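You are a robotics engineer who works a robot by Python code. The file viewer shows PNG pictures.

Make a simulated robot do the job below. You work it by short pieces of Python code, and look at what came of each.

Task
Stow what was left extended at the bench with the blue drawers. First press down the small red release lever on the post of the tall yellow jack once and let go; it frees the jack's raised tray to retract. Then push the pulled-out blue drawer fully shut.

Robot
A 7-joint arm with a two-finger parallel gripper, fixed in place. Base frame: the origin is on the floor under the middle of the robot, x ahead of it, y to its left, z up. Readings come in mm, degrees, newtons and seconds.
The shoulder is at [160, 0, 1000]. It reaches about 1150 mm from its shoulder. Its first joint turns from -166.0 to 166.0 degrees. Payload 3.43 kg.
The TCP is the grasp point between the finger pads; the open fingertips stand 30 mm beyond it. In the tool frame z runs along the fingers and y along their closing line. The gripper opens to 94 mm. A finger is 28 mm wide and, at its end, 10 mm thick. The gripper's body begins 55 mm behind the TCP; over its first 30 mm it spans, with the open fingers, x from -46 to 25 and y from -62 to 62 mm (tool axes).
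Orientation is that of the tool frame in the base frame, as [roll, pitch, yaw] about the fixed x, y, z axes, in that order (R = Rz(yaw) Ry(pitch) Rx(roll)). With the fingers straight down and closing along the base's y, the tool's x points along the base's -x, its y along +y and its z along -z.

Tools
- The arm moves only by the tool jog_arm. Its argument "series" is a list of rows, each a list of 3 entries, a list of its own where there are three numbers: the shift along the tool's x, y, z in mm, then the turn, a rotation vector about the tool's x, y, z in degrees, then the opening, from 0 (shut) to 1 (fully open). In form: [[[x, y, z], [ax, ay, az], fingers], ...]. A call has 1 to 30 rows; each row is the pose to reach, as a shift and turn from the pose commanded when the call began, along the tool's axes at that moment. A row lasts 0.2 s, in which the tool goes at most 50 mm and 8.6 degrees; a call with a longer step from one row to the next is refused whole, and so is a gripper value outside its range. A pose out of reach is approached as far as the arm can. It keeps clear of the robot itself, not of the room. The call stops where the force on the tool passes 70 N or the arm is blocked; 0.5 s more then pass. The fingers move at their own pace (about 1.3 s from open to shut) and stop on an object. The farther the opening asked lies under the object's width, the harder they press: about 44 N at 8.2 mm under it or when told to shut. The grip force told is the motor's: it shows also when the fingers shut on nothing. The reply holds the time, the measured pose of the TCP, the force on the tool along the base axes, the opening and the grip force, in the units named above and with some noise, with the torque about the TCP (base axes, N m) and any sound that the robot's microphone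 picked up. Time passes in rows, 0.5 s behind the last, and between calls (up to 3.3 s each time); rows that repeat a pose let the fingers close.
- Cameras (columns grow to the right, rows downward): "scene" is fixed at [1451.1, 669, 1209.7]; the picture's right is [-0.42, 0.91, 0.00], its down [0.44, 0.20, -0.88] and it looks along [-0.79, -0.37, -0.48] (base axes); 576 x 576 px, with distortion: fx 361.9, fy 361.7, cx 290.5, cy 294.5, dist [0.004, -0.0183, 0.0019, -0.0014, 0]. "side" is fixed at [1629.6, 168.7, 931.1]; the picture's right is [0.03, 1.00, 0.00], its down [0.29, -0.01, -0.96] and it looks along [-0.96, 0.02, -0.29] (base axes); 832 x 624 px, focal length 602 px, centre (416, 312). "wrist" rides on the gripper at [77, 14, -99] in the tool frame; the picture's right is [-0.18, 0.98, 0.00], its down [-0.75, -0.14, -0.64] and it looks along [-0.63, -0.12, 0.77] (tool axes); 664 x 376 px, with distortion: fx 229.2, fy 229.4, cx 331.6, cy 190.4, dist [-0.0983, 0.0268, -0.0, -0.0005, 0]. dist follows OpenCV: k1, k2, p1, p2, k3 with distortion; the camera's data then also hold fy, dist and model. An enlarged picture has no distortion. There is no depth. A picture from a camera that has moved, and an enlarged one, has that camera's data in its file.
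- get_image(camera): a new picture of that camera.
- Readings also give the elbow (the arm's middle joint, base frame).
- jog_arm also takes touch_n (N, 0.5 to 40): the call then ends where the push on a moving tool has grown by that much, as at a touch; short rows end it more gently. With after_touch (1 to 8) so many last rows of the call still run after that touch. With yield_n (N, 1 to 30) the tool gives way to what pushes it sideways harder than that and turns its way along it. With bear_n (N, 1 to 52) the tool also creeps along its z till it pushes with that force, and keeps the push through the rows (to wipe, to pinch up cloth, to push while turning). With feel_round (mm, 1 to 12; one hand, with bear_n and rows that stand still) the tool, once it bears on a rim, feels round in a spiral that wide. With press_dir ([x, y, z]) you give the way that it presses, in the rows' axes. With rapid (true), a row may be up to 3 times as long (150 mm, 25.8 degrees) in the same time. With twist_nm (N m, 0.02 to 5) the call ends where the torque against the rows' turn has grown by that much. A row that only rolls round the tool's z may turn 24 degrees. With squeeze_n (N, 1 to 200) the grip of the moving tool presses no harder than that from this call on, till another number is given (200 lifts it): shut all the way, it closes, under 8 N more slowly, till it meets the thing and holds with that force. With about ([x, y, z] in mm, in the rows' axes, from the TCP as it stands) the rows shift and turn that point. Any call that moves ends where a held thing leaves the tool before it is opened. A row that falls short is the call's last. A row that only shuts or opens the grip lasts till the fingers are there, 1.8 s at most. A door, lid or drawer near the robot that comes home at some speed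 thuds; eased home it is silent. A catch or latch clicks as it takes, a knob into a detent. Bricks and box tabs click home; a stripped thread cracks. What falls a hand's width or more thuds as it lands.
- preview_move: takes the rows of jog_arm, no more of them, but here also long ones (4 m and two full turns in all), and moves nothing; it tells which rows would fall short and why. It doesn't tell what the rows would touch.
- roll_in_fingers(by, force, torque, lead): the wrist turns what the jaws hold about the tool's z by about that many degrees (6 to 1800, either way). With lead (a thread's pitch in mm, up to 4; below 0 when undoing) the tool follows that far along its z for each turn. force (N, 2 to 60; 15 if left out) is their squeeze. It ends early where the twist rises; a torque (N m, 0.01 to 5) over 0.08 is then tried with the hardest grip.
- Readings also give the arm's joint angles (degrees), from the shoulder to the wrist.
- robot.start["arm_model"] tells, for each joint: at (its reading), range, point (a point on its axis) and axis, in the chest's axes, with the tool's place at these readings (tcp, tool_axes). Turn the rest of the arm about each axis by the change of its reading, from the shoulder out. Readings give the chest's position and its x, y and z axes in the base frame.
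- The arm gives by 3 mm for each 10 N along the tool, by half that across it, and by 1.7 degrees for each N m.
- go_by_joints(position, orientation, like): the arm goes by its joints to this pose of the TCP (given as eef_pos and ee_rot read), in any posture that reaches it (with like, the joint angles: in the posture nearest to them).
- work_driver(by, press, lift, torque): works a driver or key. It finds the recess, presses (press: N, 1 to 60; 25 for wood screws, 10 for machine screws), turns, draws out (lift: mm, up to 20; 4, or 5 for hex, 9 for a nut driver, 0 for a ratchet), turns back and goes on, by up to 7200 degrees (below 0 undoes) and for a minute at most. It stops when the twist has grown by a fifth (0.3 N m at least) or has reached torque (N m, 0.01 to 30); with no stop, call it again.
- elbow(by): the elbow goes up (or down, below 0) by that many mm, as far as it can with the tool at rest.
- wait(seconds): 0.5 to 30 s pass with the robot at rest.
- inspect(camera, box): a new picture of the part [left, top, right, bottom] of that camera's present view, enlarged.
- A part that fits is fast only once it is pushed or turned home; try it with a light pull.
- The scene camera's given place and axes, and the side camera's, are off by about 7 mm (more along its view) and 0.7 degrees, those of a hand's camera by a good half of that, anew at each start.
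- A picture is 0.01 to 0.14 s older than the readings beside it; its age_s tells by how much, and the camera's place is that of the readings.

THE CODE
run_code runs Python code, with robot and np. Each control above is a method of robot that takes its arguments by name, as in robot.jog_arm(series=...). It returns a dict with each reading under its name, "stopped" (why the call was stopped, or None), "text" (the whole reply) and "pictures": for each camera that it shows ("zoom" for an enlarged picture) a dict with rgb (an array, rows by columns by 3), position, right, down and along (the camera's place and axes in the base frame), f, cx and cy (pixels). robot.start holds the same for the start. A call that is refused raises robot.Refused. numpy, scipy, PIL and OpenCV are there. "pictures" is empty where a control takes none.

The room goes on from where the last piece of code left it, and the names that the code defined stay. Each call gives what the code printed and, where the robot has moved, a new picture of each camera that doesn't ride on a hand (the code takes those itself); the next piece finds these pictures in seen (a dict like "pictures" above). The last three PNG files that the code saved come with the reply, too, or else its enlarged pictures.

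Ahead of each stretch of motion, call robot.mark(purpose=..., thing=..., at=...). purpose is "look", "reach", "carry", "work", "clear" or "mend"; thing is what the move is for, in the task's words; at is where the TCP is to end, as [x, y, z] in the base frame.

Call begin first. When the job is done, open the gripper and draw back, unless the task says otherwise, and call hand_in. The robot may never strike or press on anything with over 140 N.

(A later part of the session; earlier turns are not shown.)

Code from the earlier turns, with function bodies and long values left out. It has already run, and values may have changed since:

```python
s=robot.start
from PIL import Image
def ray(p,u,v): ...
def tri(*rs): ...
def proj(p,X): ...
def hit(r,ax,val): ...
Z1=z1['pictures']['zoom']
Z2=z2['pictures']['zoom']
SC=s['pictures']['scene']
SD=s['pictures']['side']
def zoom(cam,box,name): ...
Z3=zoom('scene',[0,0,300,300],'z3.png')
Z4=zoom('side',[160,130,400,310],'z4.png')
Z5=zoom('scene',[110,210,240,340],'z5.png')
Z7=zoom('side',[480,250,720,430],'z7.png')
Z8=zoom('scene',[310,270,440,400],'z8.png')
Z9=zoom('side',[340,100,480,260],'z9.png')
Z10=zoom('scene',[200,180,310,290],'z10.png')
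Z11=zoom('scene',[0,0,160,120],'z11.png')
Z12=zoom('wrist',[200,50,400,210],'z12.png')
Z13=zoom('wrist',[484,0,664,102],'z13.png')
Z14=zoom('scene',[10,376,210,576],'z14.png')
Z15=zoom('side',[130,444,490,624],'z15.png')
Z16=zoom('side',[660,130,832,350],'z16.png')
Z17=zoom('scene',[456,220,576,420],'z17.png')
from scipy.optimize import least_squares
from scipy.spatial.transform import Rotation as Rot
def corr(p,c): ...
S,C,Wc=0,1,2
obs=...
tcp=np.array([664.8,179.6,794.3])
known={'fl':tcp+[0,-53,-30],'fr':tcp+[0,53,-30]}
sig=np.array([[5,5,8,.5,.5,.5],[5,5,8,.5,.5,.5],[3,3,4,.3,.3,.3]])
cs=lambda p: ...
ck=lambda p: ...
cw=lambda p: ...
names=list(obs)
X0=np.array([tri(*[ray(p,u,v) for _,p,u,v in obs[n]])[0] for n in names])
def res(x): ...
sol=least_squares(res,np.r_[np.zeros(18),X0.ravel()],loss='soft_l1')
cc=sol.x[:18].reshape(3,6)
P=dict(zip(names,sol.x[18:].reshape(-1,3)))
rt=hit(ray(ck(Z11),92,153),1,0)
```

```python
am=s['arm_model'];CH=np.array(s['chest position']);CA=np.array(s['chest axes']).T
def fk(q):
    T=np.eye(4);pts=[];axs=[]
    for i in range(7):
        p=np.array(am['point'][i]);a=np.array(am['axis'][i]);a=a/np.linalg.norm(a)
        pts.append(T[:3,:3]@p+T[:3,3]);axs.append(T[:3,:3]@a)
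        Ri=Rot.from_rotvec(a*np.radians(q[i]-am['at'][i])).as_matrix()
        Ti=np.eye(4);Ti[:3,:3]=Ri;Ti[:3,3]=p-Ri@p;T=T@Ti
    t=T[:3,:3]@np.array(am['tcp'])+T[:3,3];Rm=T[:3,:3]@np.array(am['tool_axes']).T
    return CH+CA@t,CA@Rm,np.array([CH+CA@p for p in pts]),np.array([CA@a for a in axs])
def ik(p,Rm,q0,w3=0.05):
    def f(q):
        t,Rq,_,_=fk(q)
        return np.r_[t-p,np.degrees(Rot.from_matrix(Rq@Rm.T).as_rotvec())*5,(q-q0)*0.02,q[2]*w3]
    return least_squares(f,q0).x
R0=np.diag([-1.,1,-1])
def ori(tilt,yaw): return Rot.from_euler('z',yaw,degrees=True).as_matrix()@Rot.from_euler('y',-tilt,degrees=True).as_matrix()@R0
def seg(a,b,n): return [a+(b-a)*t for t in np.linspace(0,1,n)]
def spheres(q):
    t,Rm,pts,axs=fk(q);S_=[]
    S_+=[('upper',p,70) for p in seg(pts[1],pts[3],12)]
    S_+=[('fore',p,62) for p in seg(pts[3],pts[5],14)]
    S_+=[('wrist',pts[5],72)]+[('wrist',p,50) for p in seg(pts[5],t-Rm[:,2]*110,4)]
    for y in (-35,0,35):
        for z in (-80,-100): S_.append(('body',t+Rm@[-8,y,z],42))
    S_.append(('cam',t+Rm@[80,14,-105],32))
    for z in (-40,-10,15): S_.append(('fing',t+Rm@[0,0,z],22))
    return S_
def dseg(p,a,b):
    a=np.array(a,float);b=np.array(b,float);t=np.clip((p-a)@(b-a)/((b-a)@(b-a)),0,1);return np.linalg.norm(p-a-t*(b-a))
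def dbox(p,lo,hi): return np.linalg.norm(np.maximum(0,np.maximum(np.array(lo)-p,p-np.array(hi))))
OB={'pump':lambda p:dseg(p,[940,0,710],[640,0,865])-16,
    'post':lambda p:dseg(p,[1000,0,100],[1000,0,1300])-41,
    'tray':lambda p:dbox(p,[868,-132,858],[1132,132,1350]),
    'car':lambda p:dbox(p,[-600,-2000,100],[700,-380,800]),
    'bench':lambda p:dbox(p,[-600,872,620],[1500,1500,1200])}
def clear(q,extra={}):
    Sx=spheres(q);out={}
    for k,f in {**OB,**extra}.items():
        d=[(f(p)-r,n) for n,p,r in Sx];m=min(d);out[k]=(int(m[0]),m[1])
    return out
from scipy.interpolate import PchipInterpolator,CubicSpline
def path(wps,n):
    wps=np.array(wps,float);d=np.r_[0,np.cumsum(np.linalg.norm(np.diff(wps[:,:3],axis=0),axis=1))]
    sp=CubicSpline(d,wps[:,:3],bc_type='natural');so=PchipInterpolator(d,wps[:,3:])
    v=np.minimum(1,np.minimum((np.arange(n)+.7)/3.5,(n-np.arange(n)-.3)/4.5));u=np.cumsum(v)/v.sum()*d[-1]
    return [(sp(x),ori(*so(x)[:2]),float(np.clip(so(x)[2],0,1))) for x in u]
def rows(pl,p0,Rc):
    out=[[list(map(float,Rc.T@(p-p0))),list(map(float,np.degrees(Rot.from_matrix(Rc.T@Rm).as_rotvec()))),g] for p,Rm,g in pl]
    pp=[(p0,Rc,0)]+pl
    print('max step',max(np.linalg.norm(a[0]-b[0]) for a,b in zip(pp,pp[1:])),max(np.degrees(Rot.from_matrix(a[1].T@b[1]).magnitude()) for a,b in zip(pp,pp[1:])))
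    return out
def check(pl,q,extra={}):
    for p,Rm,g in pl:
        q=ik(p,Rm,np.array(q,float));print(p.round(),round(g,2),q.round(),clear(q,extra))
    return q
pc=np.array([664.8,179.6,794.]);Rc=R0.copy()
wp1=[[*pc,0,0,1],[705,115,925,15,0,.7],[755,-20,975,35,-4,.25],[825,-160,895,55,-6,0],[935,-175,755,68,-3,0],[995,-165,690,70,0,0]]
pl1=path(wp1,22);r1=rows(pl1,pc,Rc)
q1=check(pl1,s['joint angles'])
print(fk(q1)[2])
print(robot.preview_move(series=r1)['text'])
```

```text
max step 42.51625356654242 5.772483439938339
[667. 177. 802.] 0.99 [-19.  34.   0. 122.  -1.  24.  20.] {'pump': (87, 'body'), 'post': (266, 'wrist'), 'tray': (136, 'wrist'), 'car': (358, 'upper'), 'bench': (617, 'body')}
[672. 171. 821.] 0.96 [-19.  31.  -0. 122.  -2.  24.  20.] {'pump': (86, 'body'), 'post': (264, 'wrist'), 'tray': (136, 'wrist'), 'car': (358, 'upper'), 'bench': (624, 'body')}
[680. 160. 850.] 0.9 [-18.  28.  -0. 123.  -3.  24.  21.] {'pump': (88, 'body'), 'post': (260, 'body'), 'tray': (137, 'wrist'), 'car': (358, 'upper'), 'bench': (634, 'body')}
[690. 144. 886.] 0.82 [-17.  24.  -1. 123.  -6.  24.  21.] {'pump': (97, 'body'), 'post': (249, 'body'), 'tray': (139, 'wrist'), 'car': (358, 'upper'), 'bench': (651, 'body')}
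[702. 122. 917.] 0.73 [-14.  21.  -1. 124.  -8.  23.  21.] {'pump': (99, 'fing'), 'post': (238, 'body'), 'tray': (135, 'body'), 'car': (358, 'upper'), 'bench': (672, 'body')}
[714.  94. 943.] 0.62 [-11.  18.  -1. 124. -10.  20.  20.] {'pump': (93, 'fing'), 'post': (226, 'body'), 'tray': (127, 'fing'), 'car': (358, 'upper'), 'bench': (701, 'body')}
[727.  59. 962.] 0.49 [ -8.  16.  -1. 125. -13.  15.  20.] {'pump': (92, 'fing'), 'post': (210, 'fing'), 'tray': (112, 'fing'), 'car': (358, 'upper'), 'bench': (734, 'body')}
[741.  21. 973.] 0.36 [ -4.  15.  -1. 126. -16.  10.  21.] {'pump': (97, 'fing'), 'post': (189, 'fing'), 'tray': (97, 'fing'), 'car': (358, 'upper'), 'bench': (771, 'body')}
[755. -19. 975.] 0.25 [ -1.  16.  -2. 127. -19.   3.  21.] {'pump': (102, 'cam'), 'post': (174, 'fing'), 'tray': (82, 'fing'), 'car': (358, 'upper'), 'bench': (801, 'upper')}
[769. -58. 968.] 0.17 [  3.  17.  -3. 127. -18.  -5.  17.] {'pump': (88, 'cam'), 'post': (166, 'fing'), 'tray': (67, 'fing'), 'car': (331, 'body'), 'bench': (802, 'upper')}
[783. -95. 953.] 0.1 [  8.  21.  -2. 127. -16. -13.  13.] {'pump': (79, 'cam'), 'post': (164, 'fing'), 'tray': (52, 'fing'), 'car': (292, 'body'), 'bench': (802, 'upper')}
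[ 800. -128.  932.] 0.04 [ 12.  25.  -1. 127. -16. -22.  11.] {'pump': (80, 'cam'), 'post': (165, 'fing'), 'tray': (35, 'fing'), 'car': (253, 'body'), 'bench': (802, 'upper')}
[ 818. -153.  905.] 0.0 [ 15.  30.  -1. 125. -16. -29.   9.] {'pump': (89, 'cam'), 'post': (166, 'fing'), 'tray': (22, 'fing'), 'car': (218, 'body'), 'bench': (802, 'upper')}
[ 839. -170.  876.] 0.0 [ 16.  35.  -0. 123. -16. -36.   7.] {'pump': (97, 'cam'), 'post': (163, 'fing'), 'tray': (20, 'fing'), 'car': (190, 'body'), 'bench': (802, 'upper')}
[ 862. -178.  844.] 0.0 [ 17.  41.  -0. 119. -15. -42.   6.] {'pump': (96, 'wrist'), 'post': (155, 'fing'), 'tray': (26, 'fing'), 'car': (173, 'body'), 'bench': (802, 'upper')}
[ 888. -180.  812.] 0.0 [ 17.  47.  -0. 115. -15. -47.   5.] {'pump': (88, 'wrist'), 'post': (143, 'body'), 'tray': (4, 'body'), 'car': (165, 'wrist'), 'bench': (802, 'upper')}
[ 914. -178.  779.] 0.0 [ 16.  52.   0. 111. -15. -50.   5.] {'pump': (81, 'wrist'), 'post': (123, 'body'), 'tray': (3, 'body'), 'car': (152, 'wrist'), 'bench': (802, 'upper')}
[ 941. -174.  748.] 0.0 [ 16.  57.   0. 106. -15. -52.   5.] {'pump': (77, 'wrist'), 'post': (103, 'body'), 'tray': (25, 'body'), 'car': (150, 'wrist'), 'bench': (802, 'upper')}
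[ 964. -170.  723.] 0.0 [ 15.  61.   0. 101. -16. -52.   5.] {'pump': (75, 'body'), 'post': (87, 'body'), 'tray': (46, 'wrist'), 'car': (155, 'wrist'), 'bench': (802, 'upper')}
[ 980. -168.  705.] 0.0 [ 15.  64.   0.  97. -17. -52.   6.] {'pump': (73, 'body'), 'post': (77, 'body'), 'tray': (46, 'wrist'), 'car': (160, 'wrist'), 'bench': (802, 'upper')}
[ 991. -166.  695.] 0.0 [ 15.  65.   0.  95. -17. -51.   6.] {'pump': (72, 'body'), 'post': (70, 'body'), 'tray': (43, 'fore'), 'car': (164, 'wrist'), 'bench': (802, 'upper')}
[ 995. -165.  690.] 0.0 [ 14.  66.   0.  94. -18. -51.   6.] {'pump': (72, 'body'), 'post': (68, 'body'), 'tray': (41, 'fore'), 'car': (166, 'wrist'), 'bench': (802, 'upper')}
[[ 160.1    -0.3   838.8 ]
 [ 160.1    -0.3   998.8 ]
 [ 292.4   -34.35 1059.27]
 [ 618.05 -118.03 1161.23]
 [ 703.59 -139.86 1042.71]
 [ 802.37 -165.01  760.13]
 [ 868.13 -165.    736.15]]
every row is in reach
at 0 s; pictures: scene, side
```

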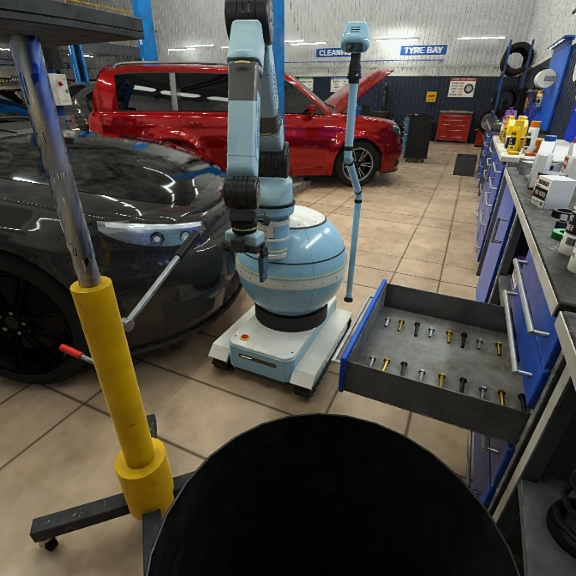

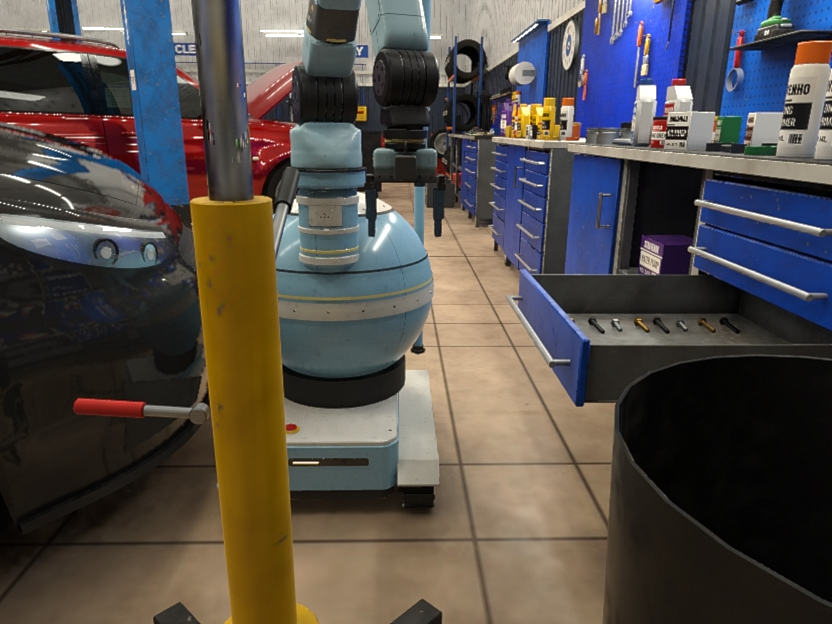

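```python
wp1=[[*pc,0,0,1],[705,115,915,15,0,.7],[755,-20,960,35,-3,.25],[825,-155,885,55,-4,0],[938,-170,748,68,-2,0],[1001,-162,678,70,0,0]]
pl1=path(wp1,22);r1=rows(pl1,pc,Rc)
robot.mark(purpose='reach',thing='red release lever of the yellow jack',at=[1001,-162,678])
r=robot.jog_arm(series=r1);print(r['text'])
pc,Rc=pl1[-1][0],pl1[-1][1]
W1=robot.get_image(camera='wrist')['pictures']['wrist']
Image.fromarray(W1['rgb']).resize((1328,752),Image.LANCZOS).save('w.png')
A1=zoom('side',[30,280,270,460],'a.png');A2=zoom('scene',[30,260,180,410],'b.png')
```

```text
max step 42.121189519849445 5.611653718270073
time_s: 5.5
eef_pos: [1000.9, -161.3, 680.2]
ee_rot: [179.8, 69.9, 179.7]
wrist_force: [0.0, 0.6, 0.3]
moment: [0.0, -0.02, -0.01]
gripper_width: 0.0
grip_force: 30.3
joint angles: [15.7, 67.3, 2.4, 92.7, -17.0, -50.2, 3.9]
elbow: [620.2, -127.8, 1154.4]
joints allow a turn about the tool's z of: [290.0, -270.0]
chest position: [160.9, -0.3, 997.2]
chest axes: [[1.0, 0.0, -0.0008], [0.0, 1.0, 0.0], [0.0008, 0.0, 1.0]]
at 6 s; pictures: scene, side, w.png, a.png, b.png
```

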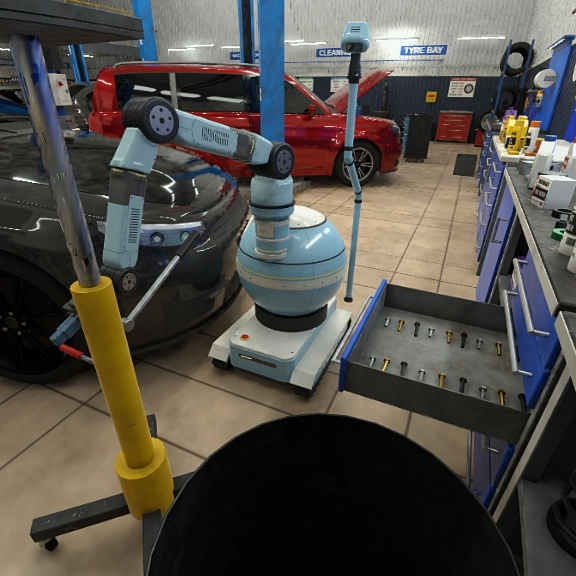

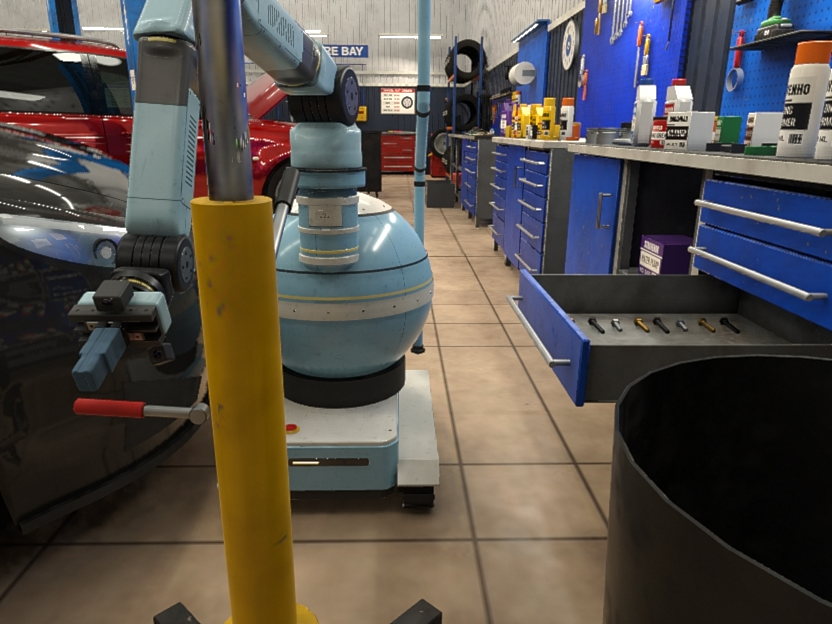

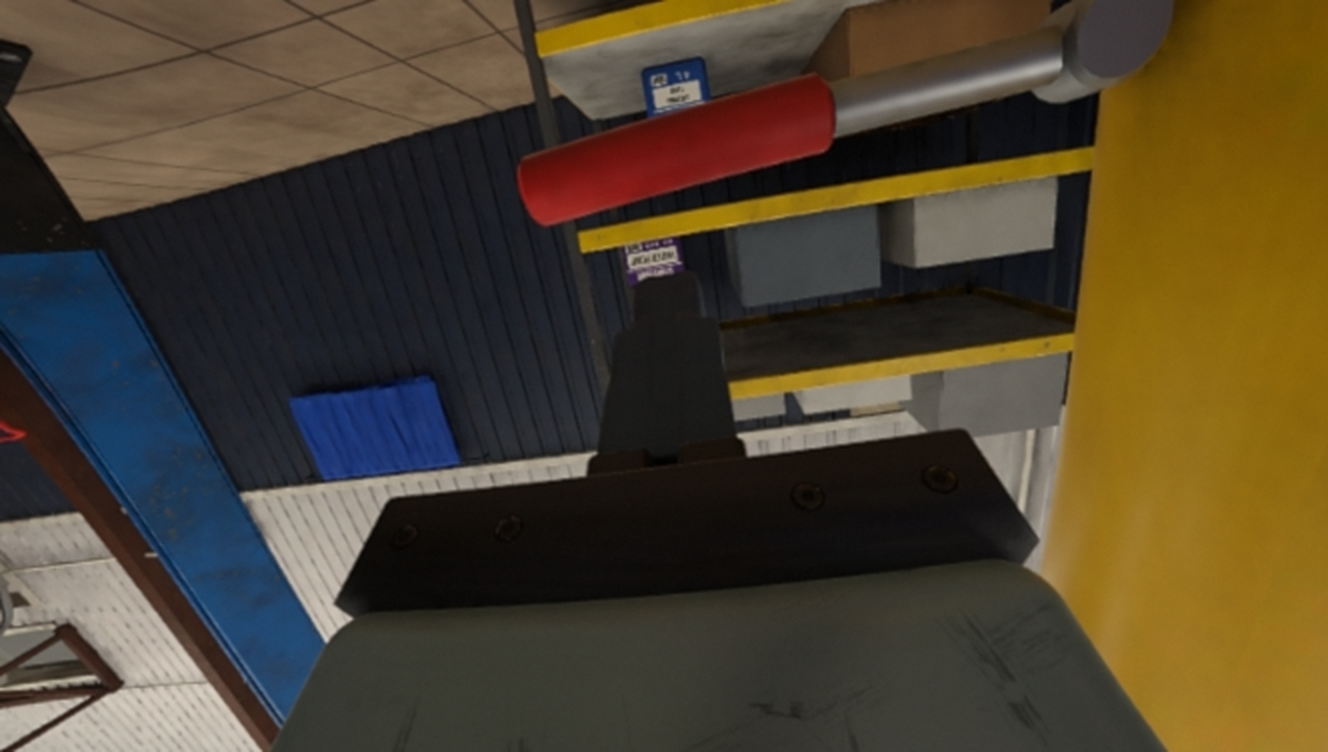

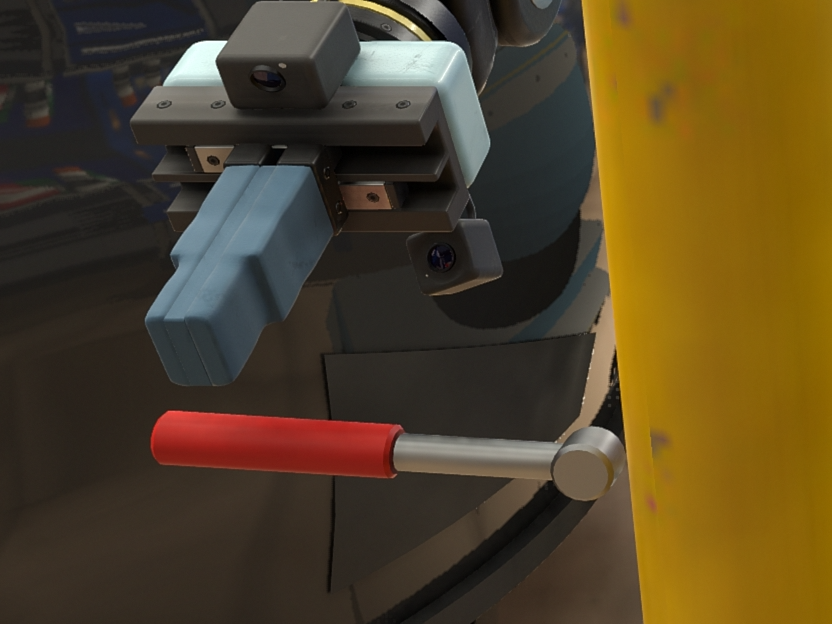

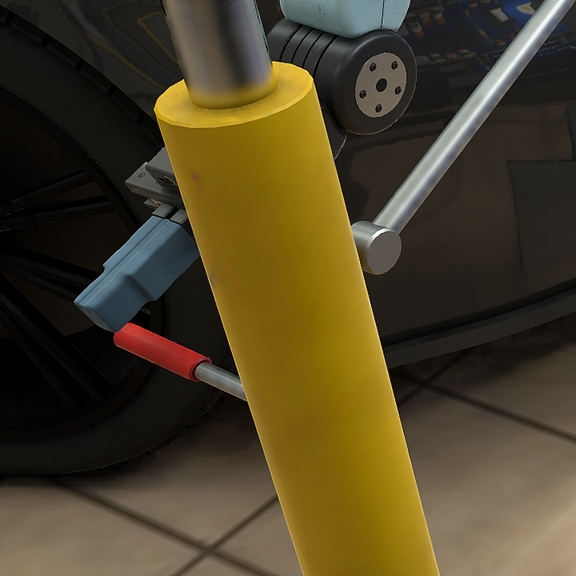

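```python
print('tip',tri(ray(cs(A1),187,352),ray(ck(A2),96,315)), np.array(r['eef_pos'])+Rc[:,2]*30)
print('redtip',tri(ray(cs(A1),160,437),ray(ck(A2),121,335),ray(cw(W1),532/2,191/2)))
print('redin',tri(ray(cs(A1),395,451),ray(ck(A2),201,370),ray(cw(W1),826/2,112/2)))
print(clear(np.array(r['joint angles'])))
```

```text
tip (array([1026.3, -164.6,  670.7]), [0.6, 0.6]) [1029.09 -161.3   669.94]
redtip (array([1002.8, -190.2,  630. ]), [0.5, 0.7, 1.2])
redin (array([1001.6, -115.5,  624.7]), [1.2, 0.4, 1.5])
{'pump': (68, 'body'), 'post': (62, 'body'), 'tray': (40, 'fore'), 'car': (171, 'wrist'), 'bench': (802, 'upper')}
at 6 s; pictures: none, as the robot has not moved
```

```python
dz=np.r_[np.arange(1,5)*5.5,22+np.arange(1,27)*2.7]
pl=[(pc+[0,min(d,26)/26*2+max(0,d-45)*0.15,-d],Rc,0.) for d in dz]
robot.mark(purpose='work',thing='red release lever of the yellow jack',at=list(map(float,pl[-1][0])))
r=robot.jog_arm(series=rows(pl,pc,Rc),touch_n=16);print(r['text'])
W2=robot.get_image(camera='wrist')['pictures']['wrist']
Image.fromarray(W2['rgb']).save('w.png')
A1=zoom('side',[30,330,270,510],'a.png')
```

```text
max step 5.5162481890176265 0.0
time_s: 12.3
eef_pos: [1000.7, -156.7, 598.3]
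ee_rot: [179.1, 70.2, 178.9]
wrist_force: [-1.8, -1.0, 5.1]
moment: [0.06, 0.06, 0.03]
gripper_width: 0.0
grip_force: 30.3
joint angles: [15.3, 76.1, 2.5, 86.7, -16.3, -53.0, 2.9]
elbow: [637.0, -126.3, 1075.9]
joints allow a turn about the tool's z of: [270.0, -260.0]
chest position: [160.7, -0.3, 997.2]
chest axes: [[1.0, 0.0, -0.0005], [0.0, 1.0, 0.0], [0.0005, 0.0, 1.0]]
heard: thud
stopped in row 30: the force on the tool changed by as much as was asked; the commanded pose now lies on the row's line, as far along as the tool got
at 12 s; pictures: scene, side, w.png, a.png
```

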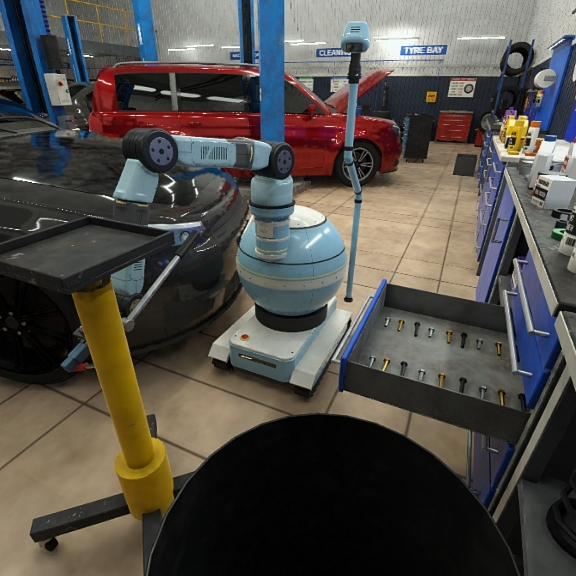

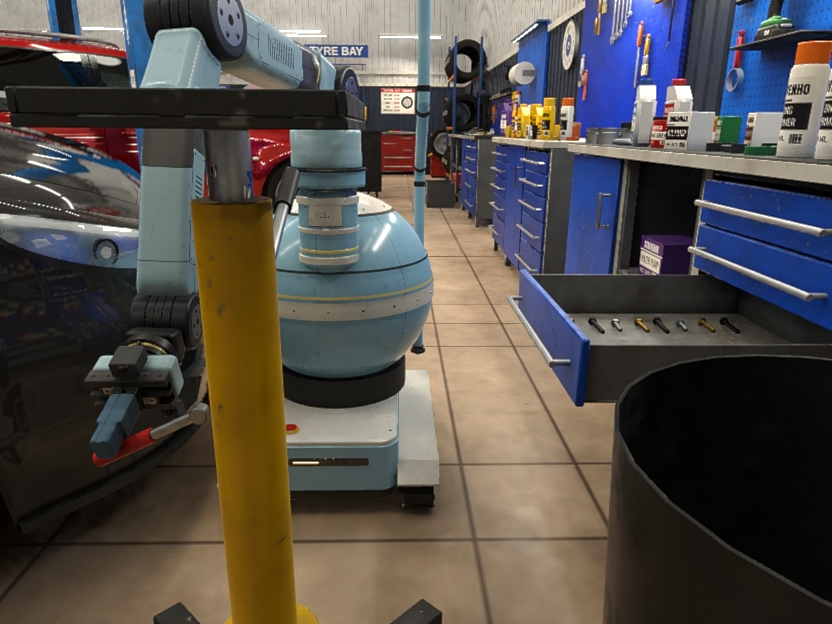

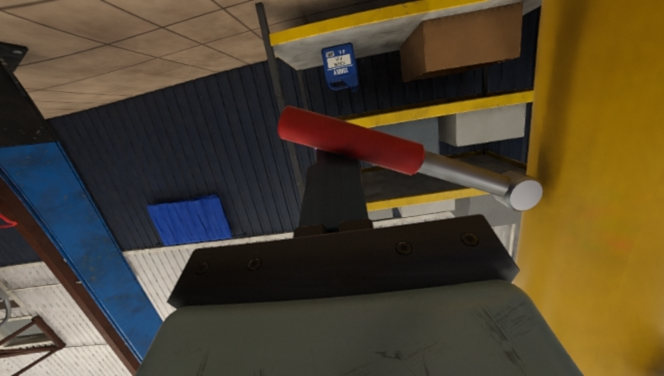

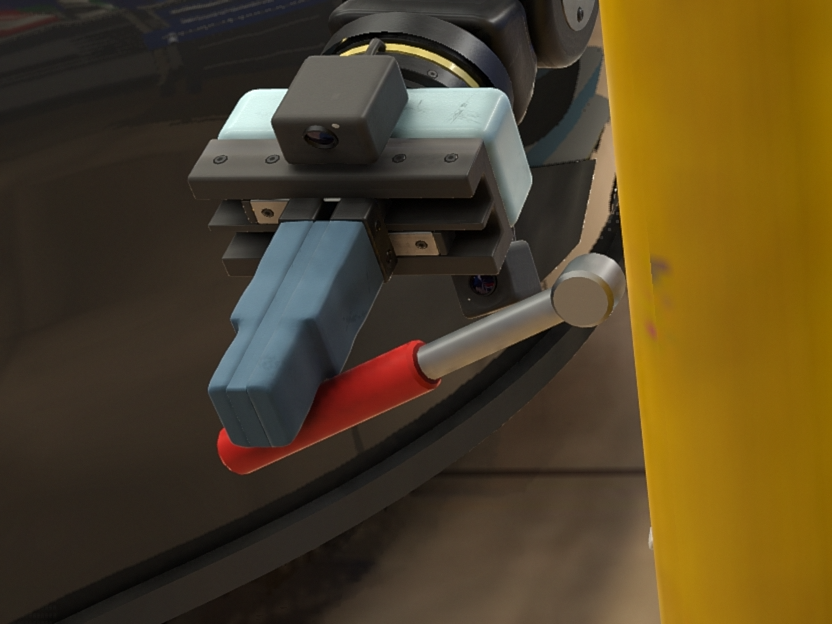

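```python
B1=zoom('side',[0,20,400,320],'a.png');B2=zoom('scene',[0,150,200,350],'b.png')
```

```text
at 15 s; pictures: a.png, b.png
```

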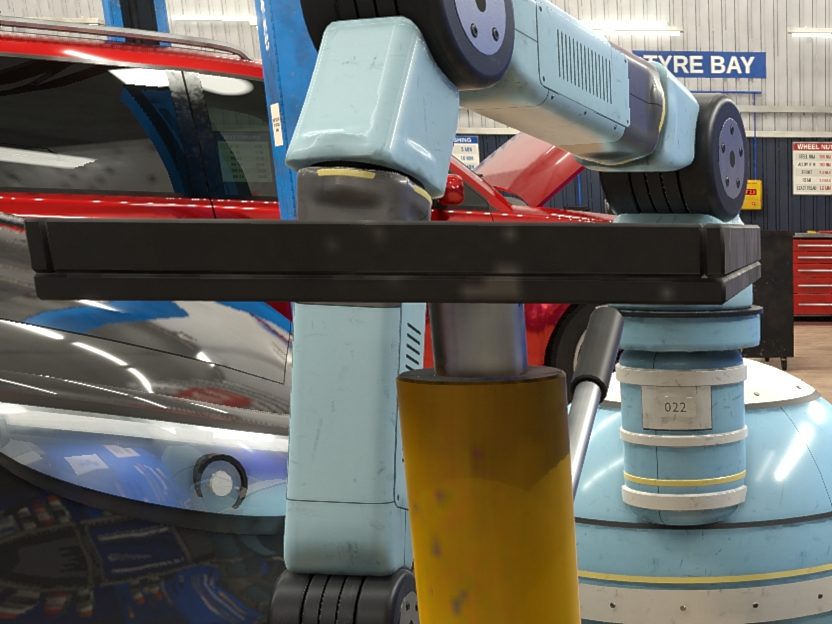

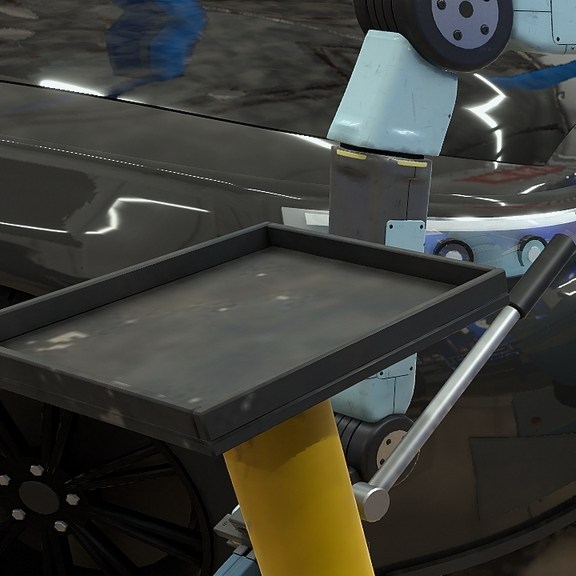

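```python
a=tri(ray(cs(B1),722,224),ray(ck(B2),203,412));print(a)
print(tri(ray(cs(B1),722,303),ray(ck(B2),214,455)))
print(tri(ray(cs(B1),760,226),ray(ck(B2),506,270)))
print(hit(ray(ck(B2),267,223),2,a[0][2]))
OB['tray']=lambda p:dbox(p,[850,-135,915],[1170,135,960])
OB['column']=lambda p:dseg(p,[160,0,700],[160,0,780])-70
drawer={'drawer':lambda p:min(dbox(p,[148,474,470],[685,920,594]),dseg(p,[194,441,533],[639,441,533])-7)}
# robot's round body
print('ball L/R',hit(ray(cs(SD),432,283),0,0),hit(ray(cs(SD),350,376),0,0),hit(ray(cs(SD),362,194),0,0))
pc=np.array([1001,-155,598.]);q=np.array(r['joint angles'])
wp2=[[*pc,70,0,0],[1000,-159,640,70,0,0],[985,-163,680,69,0,0],[900,-172,708,62,2,0],[740,-178,700,52,12,0],[570,-145,665,44,36,0],[465,-10,620,46,64,0],[424,180,575,58,85,0],[417,300,552,65,90,0],[417,370,546,65,90,0]]
pl2=path(wp2,30);r2=rows(pl2,pc,Rc)
q2=check(pl2,q,drawer)
print(robot.preview_move(series=r2)['text'])
pl3=[(np.array([417,y,546.]),ori(65,90),0) for y in (450,550,650,750,846)]
check(pl3,q2)
```

```text
. , 929.3]), [0.4, 0.4])
[ 873.5 -126.5  930. ]
ball L/R [  0.  262.2 520.4] [  0.   27.7 241.3] [  0.   71.9 763.9]
max step 44.49949060321817 6.895183466311603
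[1001. -156.  606.] 0.0 [ 14.  75.   1.  87. -16. -53.   4.] {'pump': (64, 'fore'), 'post': (57, 'body'), 'tray': (68, 'fore'), 'car': (177, 'wrist'), 'bench': (802, 'upper'), 'column': (78, 'upper'), 'drawer': (553, 'upper')}
[1001. -158.  626.] 0.0 [ 14.  73.   0.  89. -16. -52.   5.] {'pump': (67, 'fore'), 'post': (58, 'body'), 'tray': (63, 'fore'), 'car': (175, 'wrist'), 'bench': (802, 'upper'), 'column': (78, 'upper'), 'drawer': (553, 'upper')}
[ 996. -161.  658.] 0.0 [ 14.  69.   0.  92. -17. -52.   6.] {'pump': (69, 'body'), 'post': (63, 'body'), 'tray': (56, 'fore'), 'car': (170, 'wrist'), 'bench': (802, 'upper'), 'column': (78, 'upper'), 'drawer': (553, 'upper')}
[ 974. -165.  690.] 0.0 [ 15.  65.  -0.  97. -18. -51.   6.] {'pump': (71, 'body'), 'post': (78, 'body'), 'tray': (58, 'fore'), 'car': (158, 'wrist'), 'bench': (802, 'upper'), 'column': (78, 'upper'), 'drawer': (553, 'upper')}
[ 936. -169.  704.] 0.0 [ 16.  61.  -0. 104. -20. -50.   6.] {'pump': (76, 'body'), 'post': (106, 'body'), 'tray': (77, 'fore'), 'car': (142, 'wrist'), 'bench': (802, 'upper'), 'column': (78, 'upper'), 'drawer': (553, 'upper')}
[ 892. -173.  708.] 0.0 [ 18.  58.  -0. 110. -23. -50.   6.] {'pump': (82, 'body'), 'post': (133, 'fing'), 'tray': (106, 'fore'), 'car': (128, 'wrist'), 'bench': (802, 'upper'), 'column': (78, 'upper'), 'drawer': (553, 'upper')}
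[ 850. -175.  709.] 0.0 [ 20.  56.  -0. 115. -27. -51.   5.] {'pump': (90, 'body'), 'post': (159, 'fing'), 'tray': (127, 'body'), 'car': (120, 'wrist'), 'bench': (802, 'upper'), 'column': (78, 'upper'), 'drawer': (553, 'upper')}
[ 809. -177.  707.] 0.0 [ 22.  54.  -0. 120. -31. -51.   4.] {'pump': (98, 'body'), 'post': (187, 'fing'), 'tray': (147, 'body'), 'car': (112, 'wrist'), 'bench': (802, 'upper'), 'column': (78, 'upper'), 'drawer': (553, 'upper')}
[ 770. -178.  704.] 0.0 [ 24.  53.  -0. 124. -36. -51.   3.] {'pump': (108, 'body'), 'post': (217, 'fing'), 'tray': (172, 'body'), 'car': (104, 'wrist'), 'bench': (802, 'upper'), 'column': (78, 'upper'), 'drawer': (553, 'upper')}
[ 729. -178.  698.] 0.0 [ 27.  53.  -0. 127. -40. -52.   0.] {'pump': (120, 'body'), 'post': (249, 'fing'), 'tray': (203, 'body'), 'car': (96, 'wrist'), 'bench': (802, 'upper'), 'column': (78, 'upper'), 'drawer': (553, 'upper')}
[ 688. -176.  692.] 0.0 [ 30.  52.  -1. 131. -46. -51.  -2.] {'pump': (134, 'body'), 'post': (284, 'fing'), 'tray': (234, 'body'), 'car': (87, 'wrist'), 'bench': (802, 'upper'), 'column': (78, 'upper'), 'drawer': (553, 'upper')}
[ 647. -171.  684.] 0.0 [ 33.  52.  -1. 133. -52. -50.  -6.] {'pump': (149, 'body'), 'post': (318, 'fing'), 'tray': (263, 'body'), 'car': (80, 'wrist'), 'bench': (802, 'upper'), 'column': (78, 'upper'), 'drawer': (553, 'upper')}
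[ 608. -162.  675.] 0.0 [ 35.  53.  -1. 136. -58. -50. -10.] {'pump': (164, 'body'), 'post': (350, 'fing'), 'tray': (290, 'body'), 'car': (76, 'wrist'), 'bench': (802, 'upper'), 'column': (78, 'upper'), 'drawer': (553, 'upper')}
[ 572. -146.  666.] 0.0 [ 37.  54.  -1. 138. -62. -49. -16.] {'pump': (180, 'body'), 'post': (379, 'fing'), 'tray': (316, 'body'), 'car': (79, 'wrist'), 'bench': (802, 'upper'), 'column': (78, 'upper'), 'drawer': (553, 'upper')}
[ 540. -123.  655.] 0.0 [ 38.  57.  -1. 141. -65. -50. -22.] {'pump': (195, 'body'), 'post': (403, 'fing'), 'tray': (337, 'fore'), 'car': (89, 'wrist'), 'bench': (802, 'upper'), 'column': (78, 'upper'), 'drawer': (539, 'fing')}
[513. -94. 645.] 0.0 [ 38.  59.  -0. 142. -67. -50. -28.] {'pump': (200, 'body'), 'post': (424, 'fing'), 'tray': (336, 'fore'), 'car': (105, 'wrist'), 'bench': (802, 'upper'), 'column': (78, 'upper'), 'drawer': (507, 'fing')}
[490. -61. 634.] 0.0 [ 36.  62.  -0. 144. -68. -50. -34.] {'pump': (198, 'body'), 'post': (428, 'upper'), 'tray': (324, 'fore'), 'car': (127, 'wrist'), 'bench': (802, 'upper'), 'column': (78, 'upper'), 'drawer': (472, 'fing')}
[471. -24. 624.] 0.0 [ 33.  65.   0. 145. -67. -51. -40.] {'pump': (188, 'fore'), 'post': (400, 'upper'), 'tray': (300, 'fore'), 'car': (150, 'fore'), 'bench': (802, 'upper'), 'column': (78, 'upper'), 'drawer': (433, 'fing')}
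[456.  14. 614.] 0.0 [ 28.  68.   1. 146. -65. -52. -44.] {'pump': (161, 'fore'), 'post': (364, 'upper'), 'tray': (268, 'fore'), 'car': (174, 'fore'), 'bench': (802, 'upper'), 'column': (78, 'upper'), 'drawer': (394, 'fing')}
[445.  52. 604.] 0.0 [ 23.  71.   1. 146. -65. -55. -47.] {'pump': (129, 'fore'), 'post': (325, 'upper'), 'tray': (225, 'upper'), 'car': (200, 'fore'), 'bench': (787, 'fing'), 'column': (78, 'upper'), 'drawer': (353, 'fing')}
[436.  91. 595.] 0.0 [ 17.  74.   2. 145. -65. -58. -47.] {'pump': (91, 'fore'), 'post': (287, 'upper'), 'tray': (189, 'upper'), 'car': (229, 'fore'), 'bench': (748, 'fing'), 'column': (78, 'upper'), 'drawer': (313, 'fing')}
[430. 130. 586.] 0.0 [ 11.  77.   2. 143. -65. -61. -47.] {'pump': (52, 'fore'), 'post': (255, 'upper'), 'tray': (163, 'upper'), 'car': (264, 'fore'), 'bench': (708, 'fing'), 'column': (78, 'upper'), 'drawer': (272, 'fing')}
[425. 170. 577.] 0.0 [  4.  79.   3. 141. -64. -65. -45.] {'pump': (17, 'fore'), 'post': (234, 'upper'), 'tray': (146, 'upper'), 'car': (305, 'fore'), 'bench': (669, 'fing'), 'column': (78, 'upper'), 'drawer': (231, 'fing')}
[421. 210. 568.] 0.0 [ -3.  80.   3. 139. -63. -69. -42.] {'pump': (11, 'fore'), 'post': (232, 'upper'), 'tray': (138, 'upper'), 'car': (340, 'wrist'), 'bench': (629, 'fing'), 'column': (78, 'upper'), 'drawer': (190, 'fing')}
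[419. 250. 560.] 0.0 [-10.  82.   3. 136. -62. -74. -39.] {'pump': (36, 'fore'), 'post': (250, 'upper'), 'tray': (140, 'upper'), 'car': (358, 'upper'), 'bench': (590, 'fing'), 'column': (78, 'upper'), 'drawer': (149, 'fing')}
[417. 290. 553.] 0.0 [-18.  82.   3. 133. -59. -78. -35.] {'pump': (83, 'fore'), 'post': (285, 'upper'), 'tray': (155, 'upper'), 'car': (358, 'upper'), 'bench': (550, 'fing'), 'column': (78, 'upper'), 'drawer': (108, 'fing')}
[417. 324. 549.] 0.0 [-24.  82.   3. 132. -54. -80. -32.] {'pump': (130, 'fore'), 'post': (327, 'upper'), 'tray': (186, 'upper'), 'car': (358, 'upper'), 'bench': (518, 'fing'), 'column': (78, 'upper'), 'drawer': (75, 'fing')}
[417. 348. 547.] 0.0 [-29.  81.   2. 130. -51. -81. -28.] {'pump': (165, 'fore'), 'post': (364, 'upper'), 'tray': (218, 'upper'), 'car': (358, 'upper'), 'bench': (494, 'fing'), 'column': (78, 'upper'), 'drawer': (50, 'fing')}
[417. 364. 546.] 0.0 [-33.  81.   1. 130. -49. -82. -26.] {'pump': (187, 'fore'), 'post': (389, 'upper'), 'tray': (242, 'upper'), 'car': (358, 'upper'), 'bench': (479, 'fing'), 'column': (78, 'upper'), 'drawer': (35, 'fing')}
[417. 370. 546.] 0.0 [-35.  81.   1. 129. -48. -83. -25.] {'pump': (198, 'fore'), 'post': (403, 'upper'), 'tray': (255, 'upper'), 'car': (358, 'upper'), 'bench': (472, 'fing'), 'column': (78, 'upper'), 'drawer': (28, 'fing')}
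every row is in reach
[417. 450. 546.] 0 [-43.  78.   2. 124. -41. -80. -18.] {'pump': (269, 'fore'), 'post': (475, 'upper'), 'tray': (328, 'upper'), 'car': (358, 'upper'), 'bench': (394, 'fing'), 'column': (78, 'upper')}
[417. 550. 546.] 0 [-52.  77.   3. 115. -34. -73.  -9.] {'pump': (332, 'upper'), 'post': (554, 'upper'), 'tray': (408, 'fore'), 'car': (358, 'upper'), 'bench': (296, 'fing'), 'column': (78, 'upper')}
[417. 650. 546.] 0 [-59.  76.   2. 104. -29. -65.  -2.] {'pump': (360, 'upper'), 'post': (613, 'upper'), 'tray': (467, 'upper'), 'car': (358, 'upper'), 'bench': (201, 'fing'), 'column': (78, 'upper')}
[417. 750. 546.] 0 [-65.  78.   1.  91. -27. -55.   4.] {'pump': (375, 'upper'), 'post': (648, 'upper'), 'tray': (502, 'upper'), 'car': (358, 'upper'), 'bench': (112, 'fing'), 'column': (78, 'upper')}
[417. 846. 546.] 0 [-68.  82.   1.  75. -28. -44.  11.] {'pump': (382, 'upper'), 'post': (669, 'upper'), 'tray': (524, 'upper'), 'car': (358, 'upper'), 'bench': (56, 'fing'), 'column': (78, 'upper')}
at 17 s; pictures: scene, side
```

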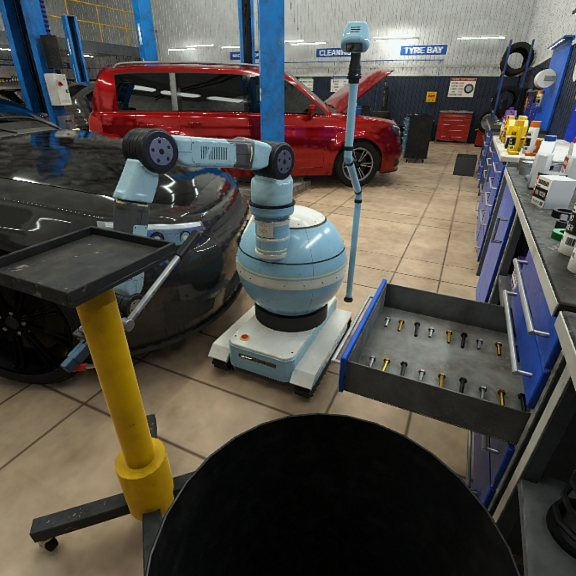

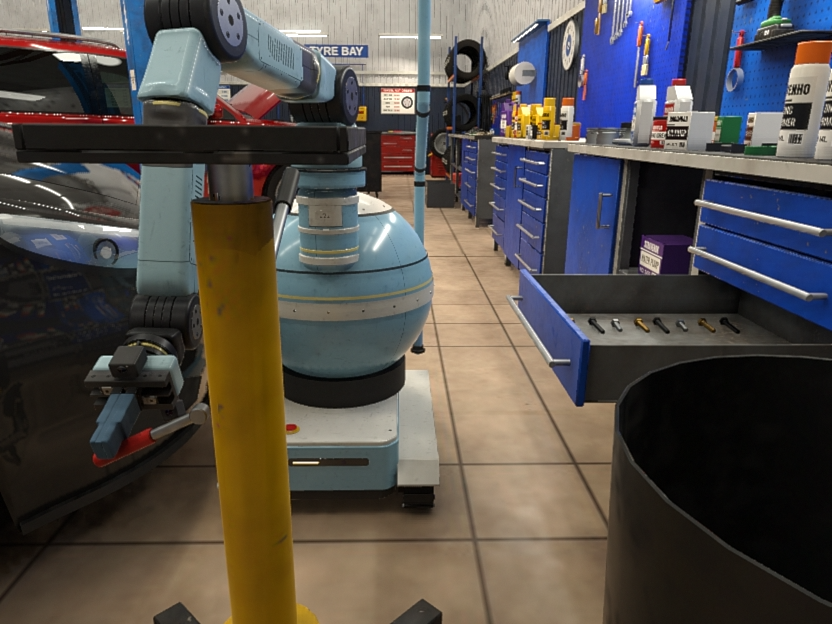

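```python
_sp=spheres
def spheres(q):
    t,Rm,pts,axs=fk(q)
    return _sp(q)+[('fore2',p,58) for p in seg(pts[4]-axs[4]*70,pts[5],12)]
OB['ball']=lambda p:np.linalg.norm(p-[0,0,520])-265
wp2=[[*pc,70,0,0],[1000,-159,640,70,0,0],[985,-163,680,69,0,0],[900,-170,710,61,2,0],[740,-170,720,47,10,0],[580,-125,710,35,28,0],[490,0,685,32,52,0],[440,160,635,38,76,0],[420,295,572,55,88,0],[417,375,548,65,90,0]]
pl2=path(wp2,30);r2=rows(pl2,pc,Rc)
qq=q.copy()
for p,Rm,g in pl2:
    qq=ik(p,Rm,qq);c=clear(qq,drawer);print(p.round(),qq.round(),{k:c[k][0] for k in('pump','tray','car','ball','column','drawer')})
print(robot.preview_move(series=r2)['text'])
```

```text
max step 43.8066317397707 6.5885413093665965
[1001. -156.  606.] [ 14.  75.   1.  87. -16. -53.   4.] {'pump': 64, 'tray': 53, 'car': 177, 'ball': 169, 'column': 78, 'drawer': 553}
[1001. -158.  625.] [ 14.  73.   0.  89. -16. -52.   5.] {'pump': 67, 'tray': 48, 'car': 175, 'ball': 169, 'column': 78, 'drawer': 553}
[ 996. -161.  657.] [ 14.  70.   0.  92. -17. -52.   6.] {'pump': 69, 'tray': 44, 'car': 170, 'ball': 169, 'column': 78, 'drawer': 553}
[ 975. -164.  689.] [ 15.  65.  -0.  97. -18. -51.   6.] {'pump': 71, 'tray': 51, 'car': 159, 'ball': 169, 'column': 78, 'drawer': 553}
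[ 938. -168.  705.] [ 16.  61.  -0. 104. -20. -50.   6.] {'pump': 75, 'tray': 70, 'car': 144, 'ball': 169, 'column': 78, 'drawer': 553}
[ 895. -170.  711.] [ 17.  57.  -0. 110. -23. -48.   6.] {'pump': 80, 'tray': 99, 'car': 132, 'ball': 169, 'column': 78, 'drawer': 553}
[ 853. -172.  715.] [ 19.  55.  -0. 115. -26. -48.   6.] {'pump': 84, 'tray': 117, 'car': 126, 'ball': 169, 'column': 78, 'drawer': 553}
[ 813. -173.  718.] [ 21.  52.  -0. 120. -30. -46.   5.] {'pump': 89, 'tray': 132, 'car': 123, 'ball': 169, 'column': 78, 'drawer': 553}
[ 774. -172.  719.] [ 23.  50.  -0. 124. -34. -45.   5.] {'pump': 93, 'tray': 152, 'car': 121, 'ball': 169, 'column': 78, 'drawer': 553}
[ 734. -170.  720.] [ 24.  48.  -0. 128. -37. -44.   3.] {'pump': 97, 'tray': 177, 'car': 121, 'ball': 169, 'column': 78, 'drawer': 553}
[ 693. -165.  719.] [ 26.  47.  -0. 132. -41. -42.   1.] {'pump': 102, 'tray': 204, 'car': 122, 'ball': 169, 'column': 78, 'drawer': 553}
[ 652. -157.  717.] [ 28.  45.  -0. 136. -45. -41.  -1.] {'pump': 106, 'tray': 231, 'car': 125, 'ball': 169, 'column': 78, 'drawer': 553}
[ 614. -144.  714.] [ 29.  45.  -0. 140. -48. -40.  -5.] {'pump': 112, 'tray': 255, 'car': 131, 'ball': 169, 'column': 78, 'drawer': 553}
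[ 579. -124.  710.] [ 29.  45.  -1. 143. -50. -40. -10.] {'pump': 121, 'tray': 279, 'car': 142, 'ball': 169, 'column': 78, 'drawer': 553}
[550. -98. 705.] [ 28.  46.  -0. 146. -50. -41. -16.] {'pump': 131, 'tray': 300, 'car': 158, 'ball': 169, 'column': 78, 'drawer': 528}
[525. -66. 699.] [ 26.  47.  -0. 149. -49. -42. -22.] {'pump': 134, 'tray': 317, 'car': 179, 'ball': 169, 'column': 78, 'drawer': 495}
[505. -31. 692.] [ 22.  49.  -0. 151. -47. -43. -28.] {'pump': 128, 'tray': 309, 'car': 205, 'ball': 169, 'column': 78, 'drawer': 459}
[487.   6. 684.] [ 17.  51.   0. 153. -44. -45. -32.] {'pump': 127, 'tray': 295, 'car': 232, 'ball': 164, 'column': 78, 'drawer': 421}
[473.  43. 675.] [ 12.  54.   0. 154. -42. -48. -36.] {'pump': 127, 'tray': 277, 'car': 260, 'ball': 150, 'column': 78, 'drawer': 382}
[460.  81. 664.] [  6.  57.   1. 154. -41. -51. -38.] {'pump': 110, 'tray': 257, 'car': 286, 'ball': 140, 'column': 78, 'drawer': 343}
[450. 117. 652.] [  0.  60.   1. 153. -41. -54. -39.] {'pump': 95, 'tray': 237, 'car': 313, 'ball': 133, 'column': 78, 'drawer': 303}
[441. 154. 638.] [ -6.  62.   1. 151. -41. -57. -39.] {'pump': 87, 'tray': 219, 'car': 340, 'ball': 128, 'column': 78, 'drawer': 264}
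[434. 190. 621.] [-11.  66.   2. 149. -42. -60. -38.] {'pump': 87, 'tray': 205, 'car': 358, 'ball': 124, 'column': 78, 'drawer': 224}
[428. 226. 603.] [-16.  69.   2. 146. -44. -64. -36.] {'pump': 93, 'tray': 192, 'car': 358, 'ball': 125, 'column': 78, 'drawer': 184}
[423. 262. 586.] [-20.  73.   2. 142. -47. -69. -34.] {'pump': 108, 'tray': 189, 'car': 358, 'ball': 130, 'column': 78, 'drawer': 143}
[420. 299. 570.] [-25.  76.   2. 138. -48. -73. -32.] {'pump': 134, 'tray': 200, 'car': 358, 'ball': 128, 'column': 78, 'drawer': 103}
[418. 331. 560.] [-29.  78.   2. 134. -49. -77. -29.] {'pump': 159, 'tray': 221, 'car': 358, 'ball': 129, 'column': 78, 'drawer': 70}
[417. 354. 554.] [-32.  79.   2. 131. -48. -80. -27.] {'pump': 180, 'tray': 240, 'car': 358, 'ball': 132, 'column': 78, 'drawer': 45}
[417. 369. 550.] [-34.  80.   1. 130. -48. -82. -25.] {'pump': 196, 'tray': 254, 'car': 358, 'ball': 134, 'column': 78, 'drawer': 30}
[417. 375. 548.] [-35.  80.   1. 129. -47. -83. -24.] {'pump': 204, 'tray': 263, 'car': 358, 'ball': 135, 'column': 78, 'drawer': 24}
would fall short: row 16, 17, 18, 19, 20, 21, 22, 23, 24, 25, 26, 27, 28, 29, 30 (row 16: joint 4 at its end (1 is at the shoulder); short by 33.0 mm and 5.0 degrees; another posture of the arm reaches the last pose)
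at 19 s; pictures: scene, side
```

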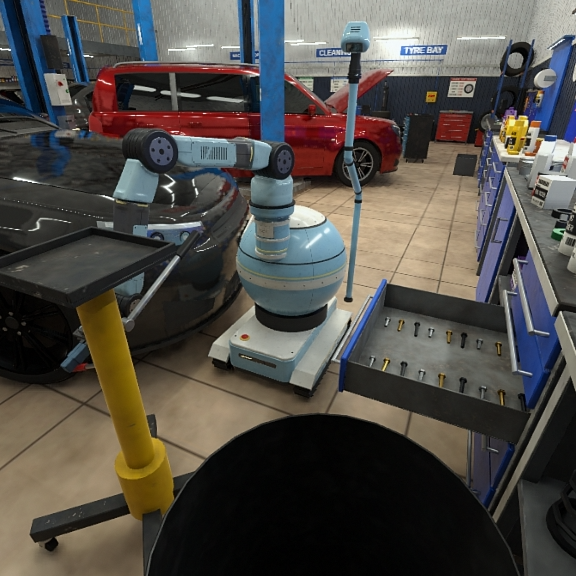

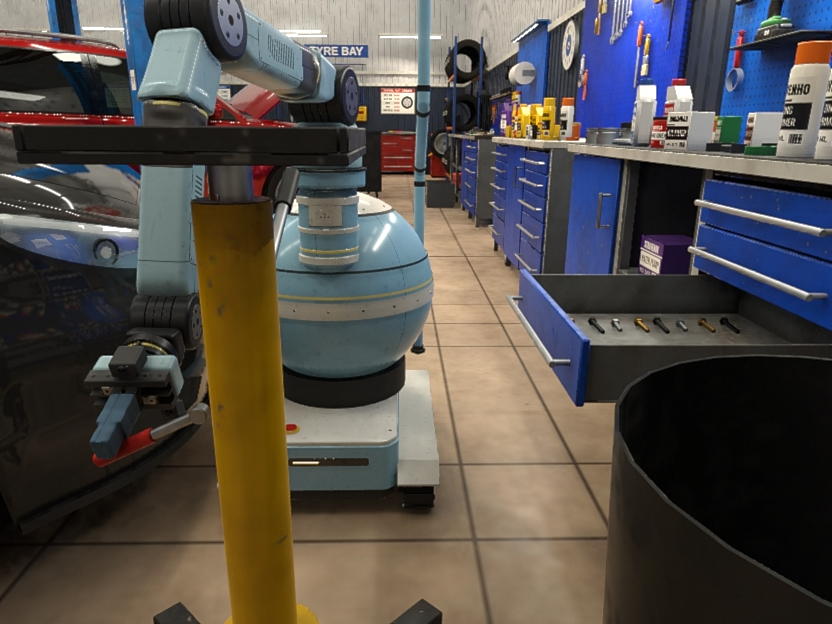

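```python
head=[[*pc,70,0,0],[1000,-159,640,70,0,0],[985,-163,680,69,0,0]]
cand={'behind':head+[[900,-170,710,61,2,0],[750,-170,715,47,10,0],[610,-125,700,34,27,0],[545,0,680,30,48,0],[505,160,650,34,72,0],[445,300,585,54,87,0],[420,375,548,65,90,0]],
'over':head+[[890,-172,745,60,2,0],[775,-150,875,44,9,0],[705,-10,960,33,26,0],[635,190,880,37,54,0],[505,320,690,52,80,0],[420,375,548,65,90,0]]}
for nme,wp in cand.items():
    pl_=path(wp,30);r_=rows(pl_,pc,Rc);qq=q.copy();L=[]
    for p,Rm,g in pl_:
        qq=ik(p,Rm,qq);c=clear(qq,drawer);L.append([qq[3]]+[c[k][0] for k in('pump','tray','car','ball','drawer')])
    L=np.array(L);print(nme,'j4 max',L[:,0].max(),'min clear',L[:,1:].min(0));print(L[:,1])
    print(robot.preview_move(series=r_)['text'])
```

```text
max step 42.40801265833624 6.587468421222864
behind j4 max 147.50341625081805 min clear [ 64.  44. 119. 137.  24.]
[ 64.  67.  69.  71.  75.  79.  84.  88.  93.  97. 102. 104. 106. 108.
 109. 104.  90.  85.  79.  74.  75.  83.  92. 101. 114. 137. 160. 179.
 194. 202.]
would fall short: row 18, 19, 20 (row 18: joint 4 at its end (1 is at the shoulder); short by 21.0 mm and 3.0 degrees; another posture of the arm reaches the last pose)
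max step 48.02427317916394 6.09422470938463
over j4 max 142.1629928225441 min clear [ 65.  45. 135. 137.  24.]
[ 65.  68.  69.  72.  78.  83.  89.  95. 100. 101. 100.  86.  72.  67.
  71.  88.  87.  89. 101. 111. 107. 110. 121. 141. 157. 169. 181. 191.
 199. 204.]
every row is in reach
at 22 s; pictures: scene, side
```

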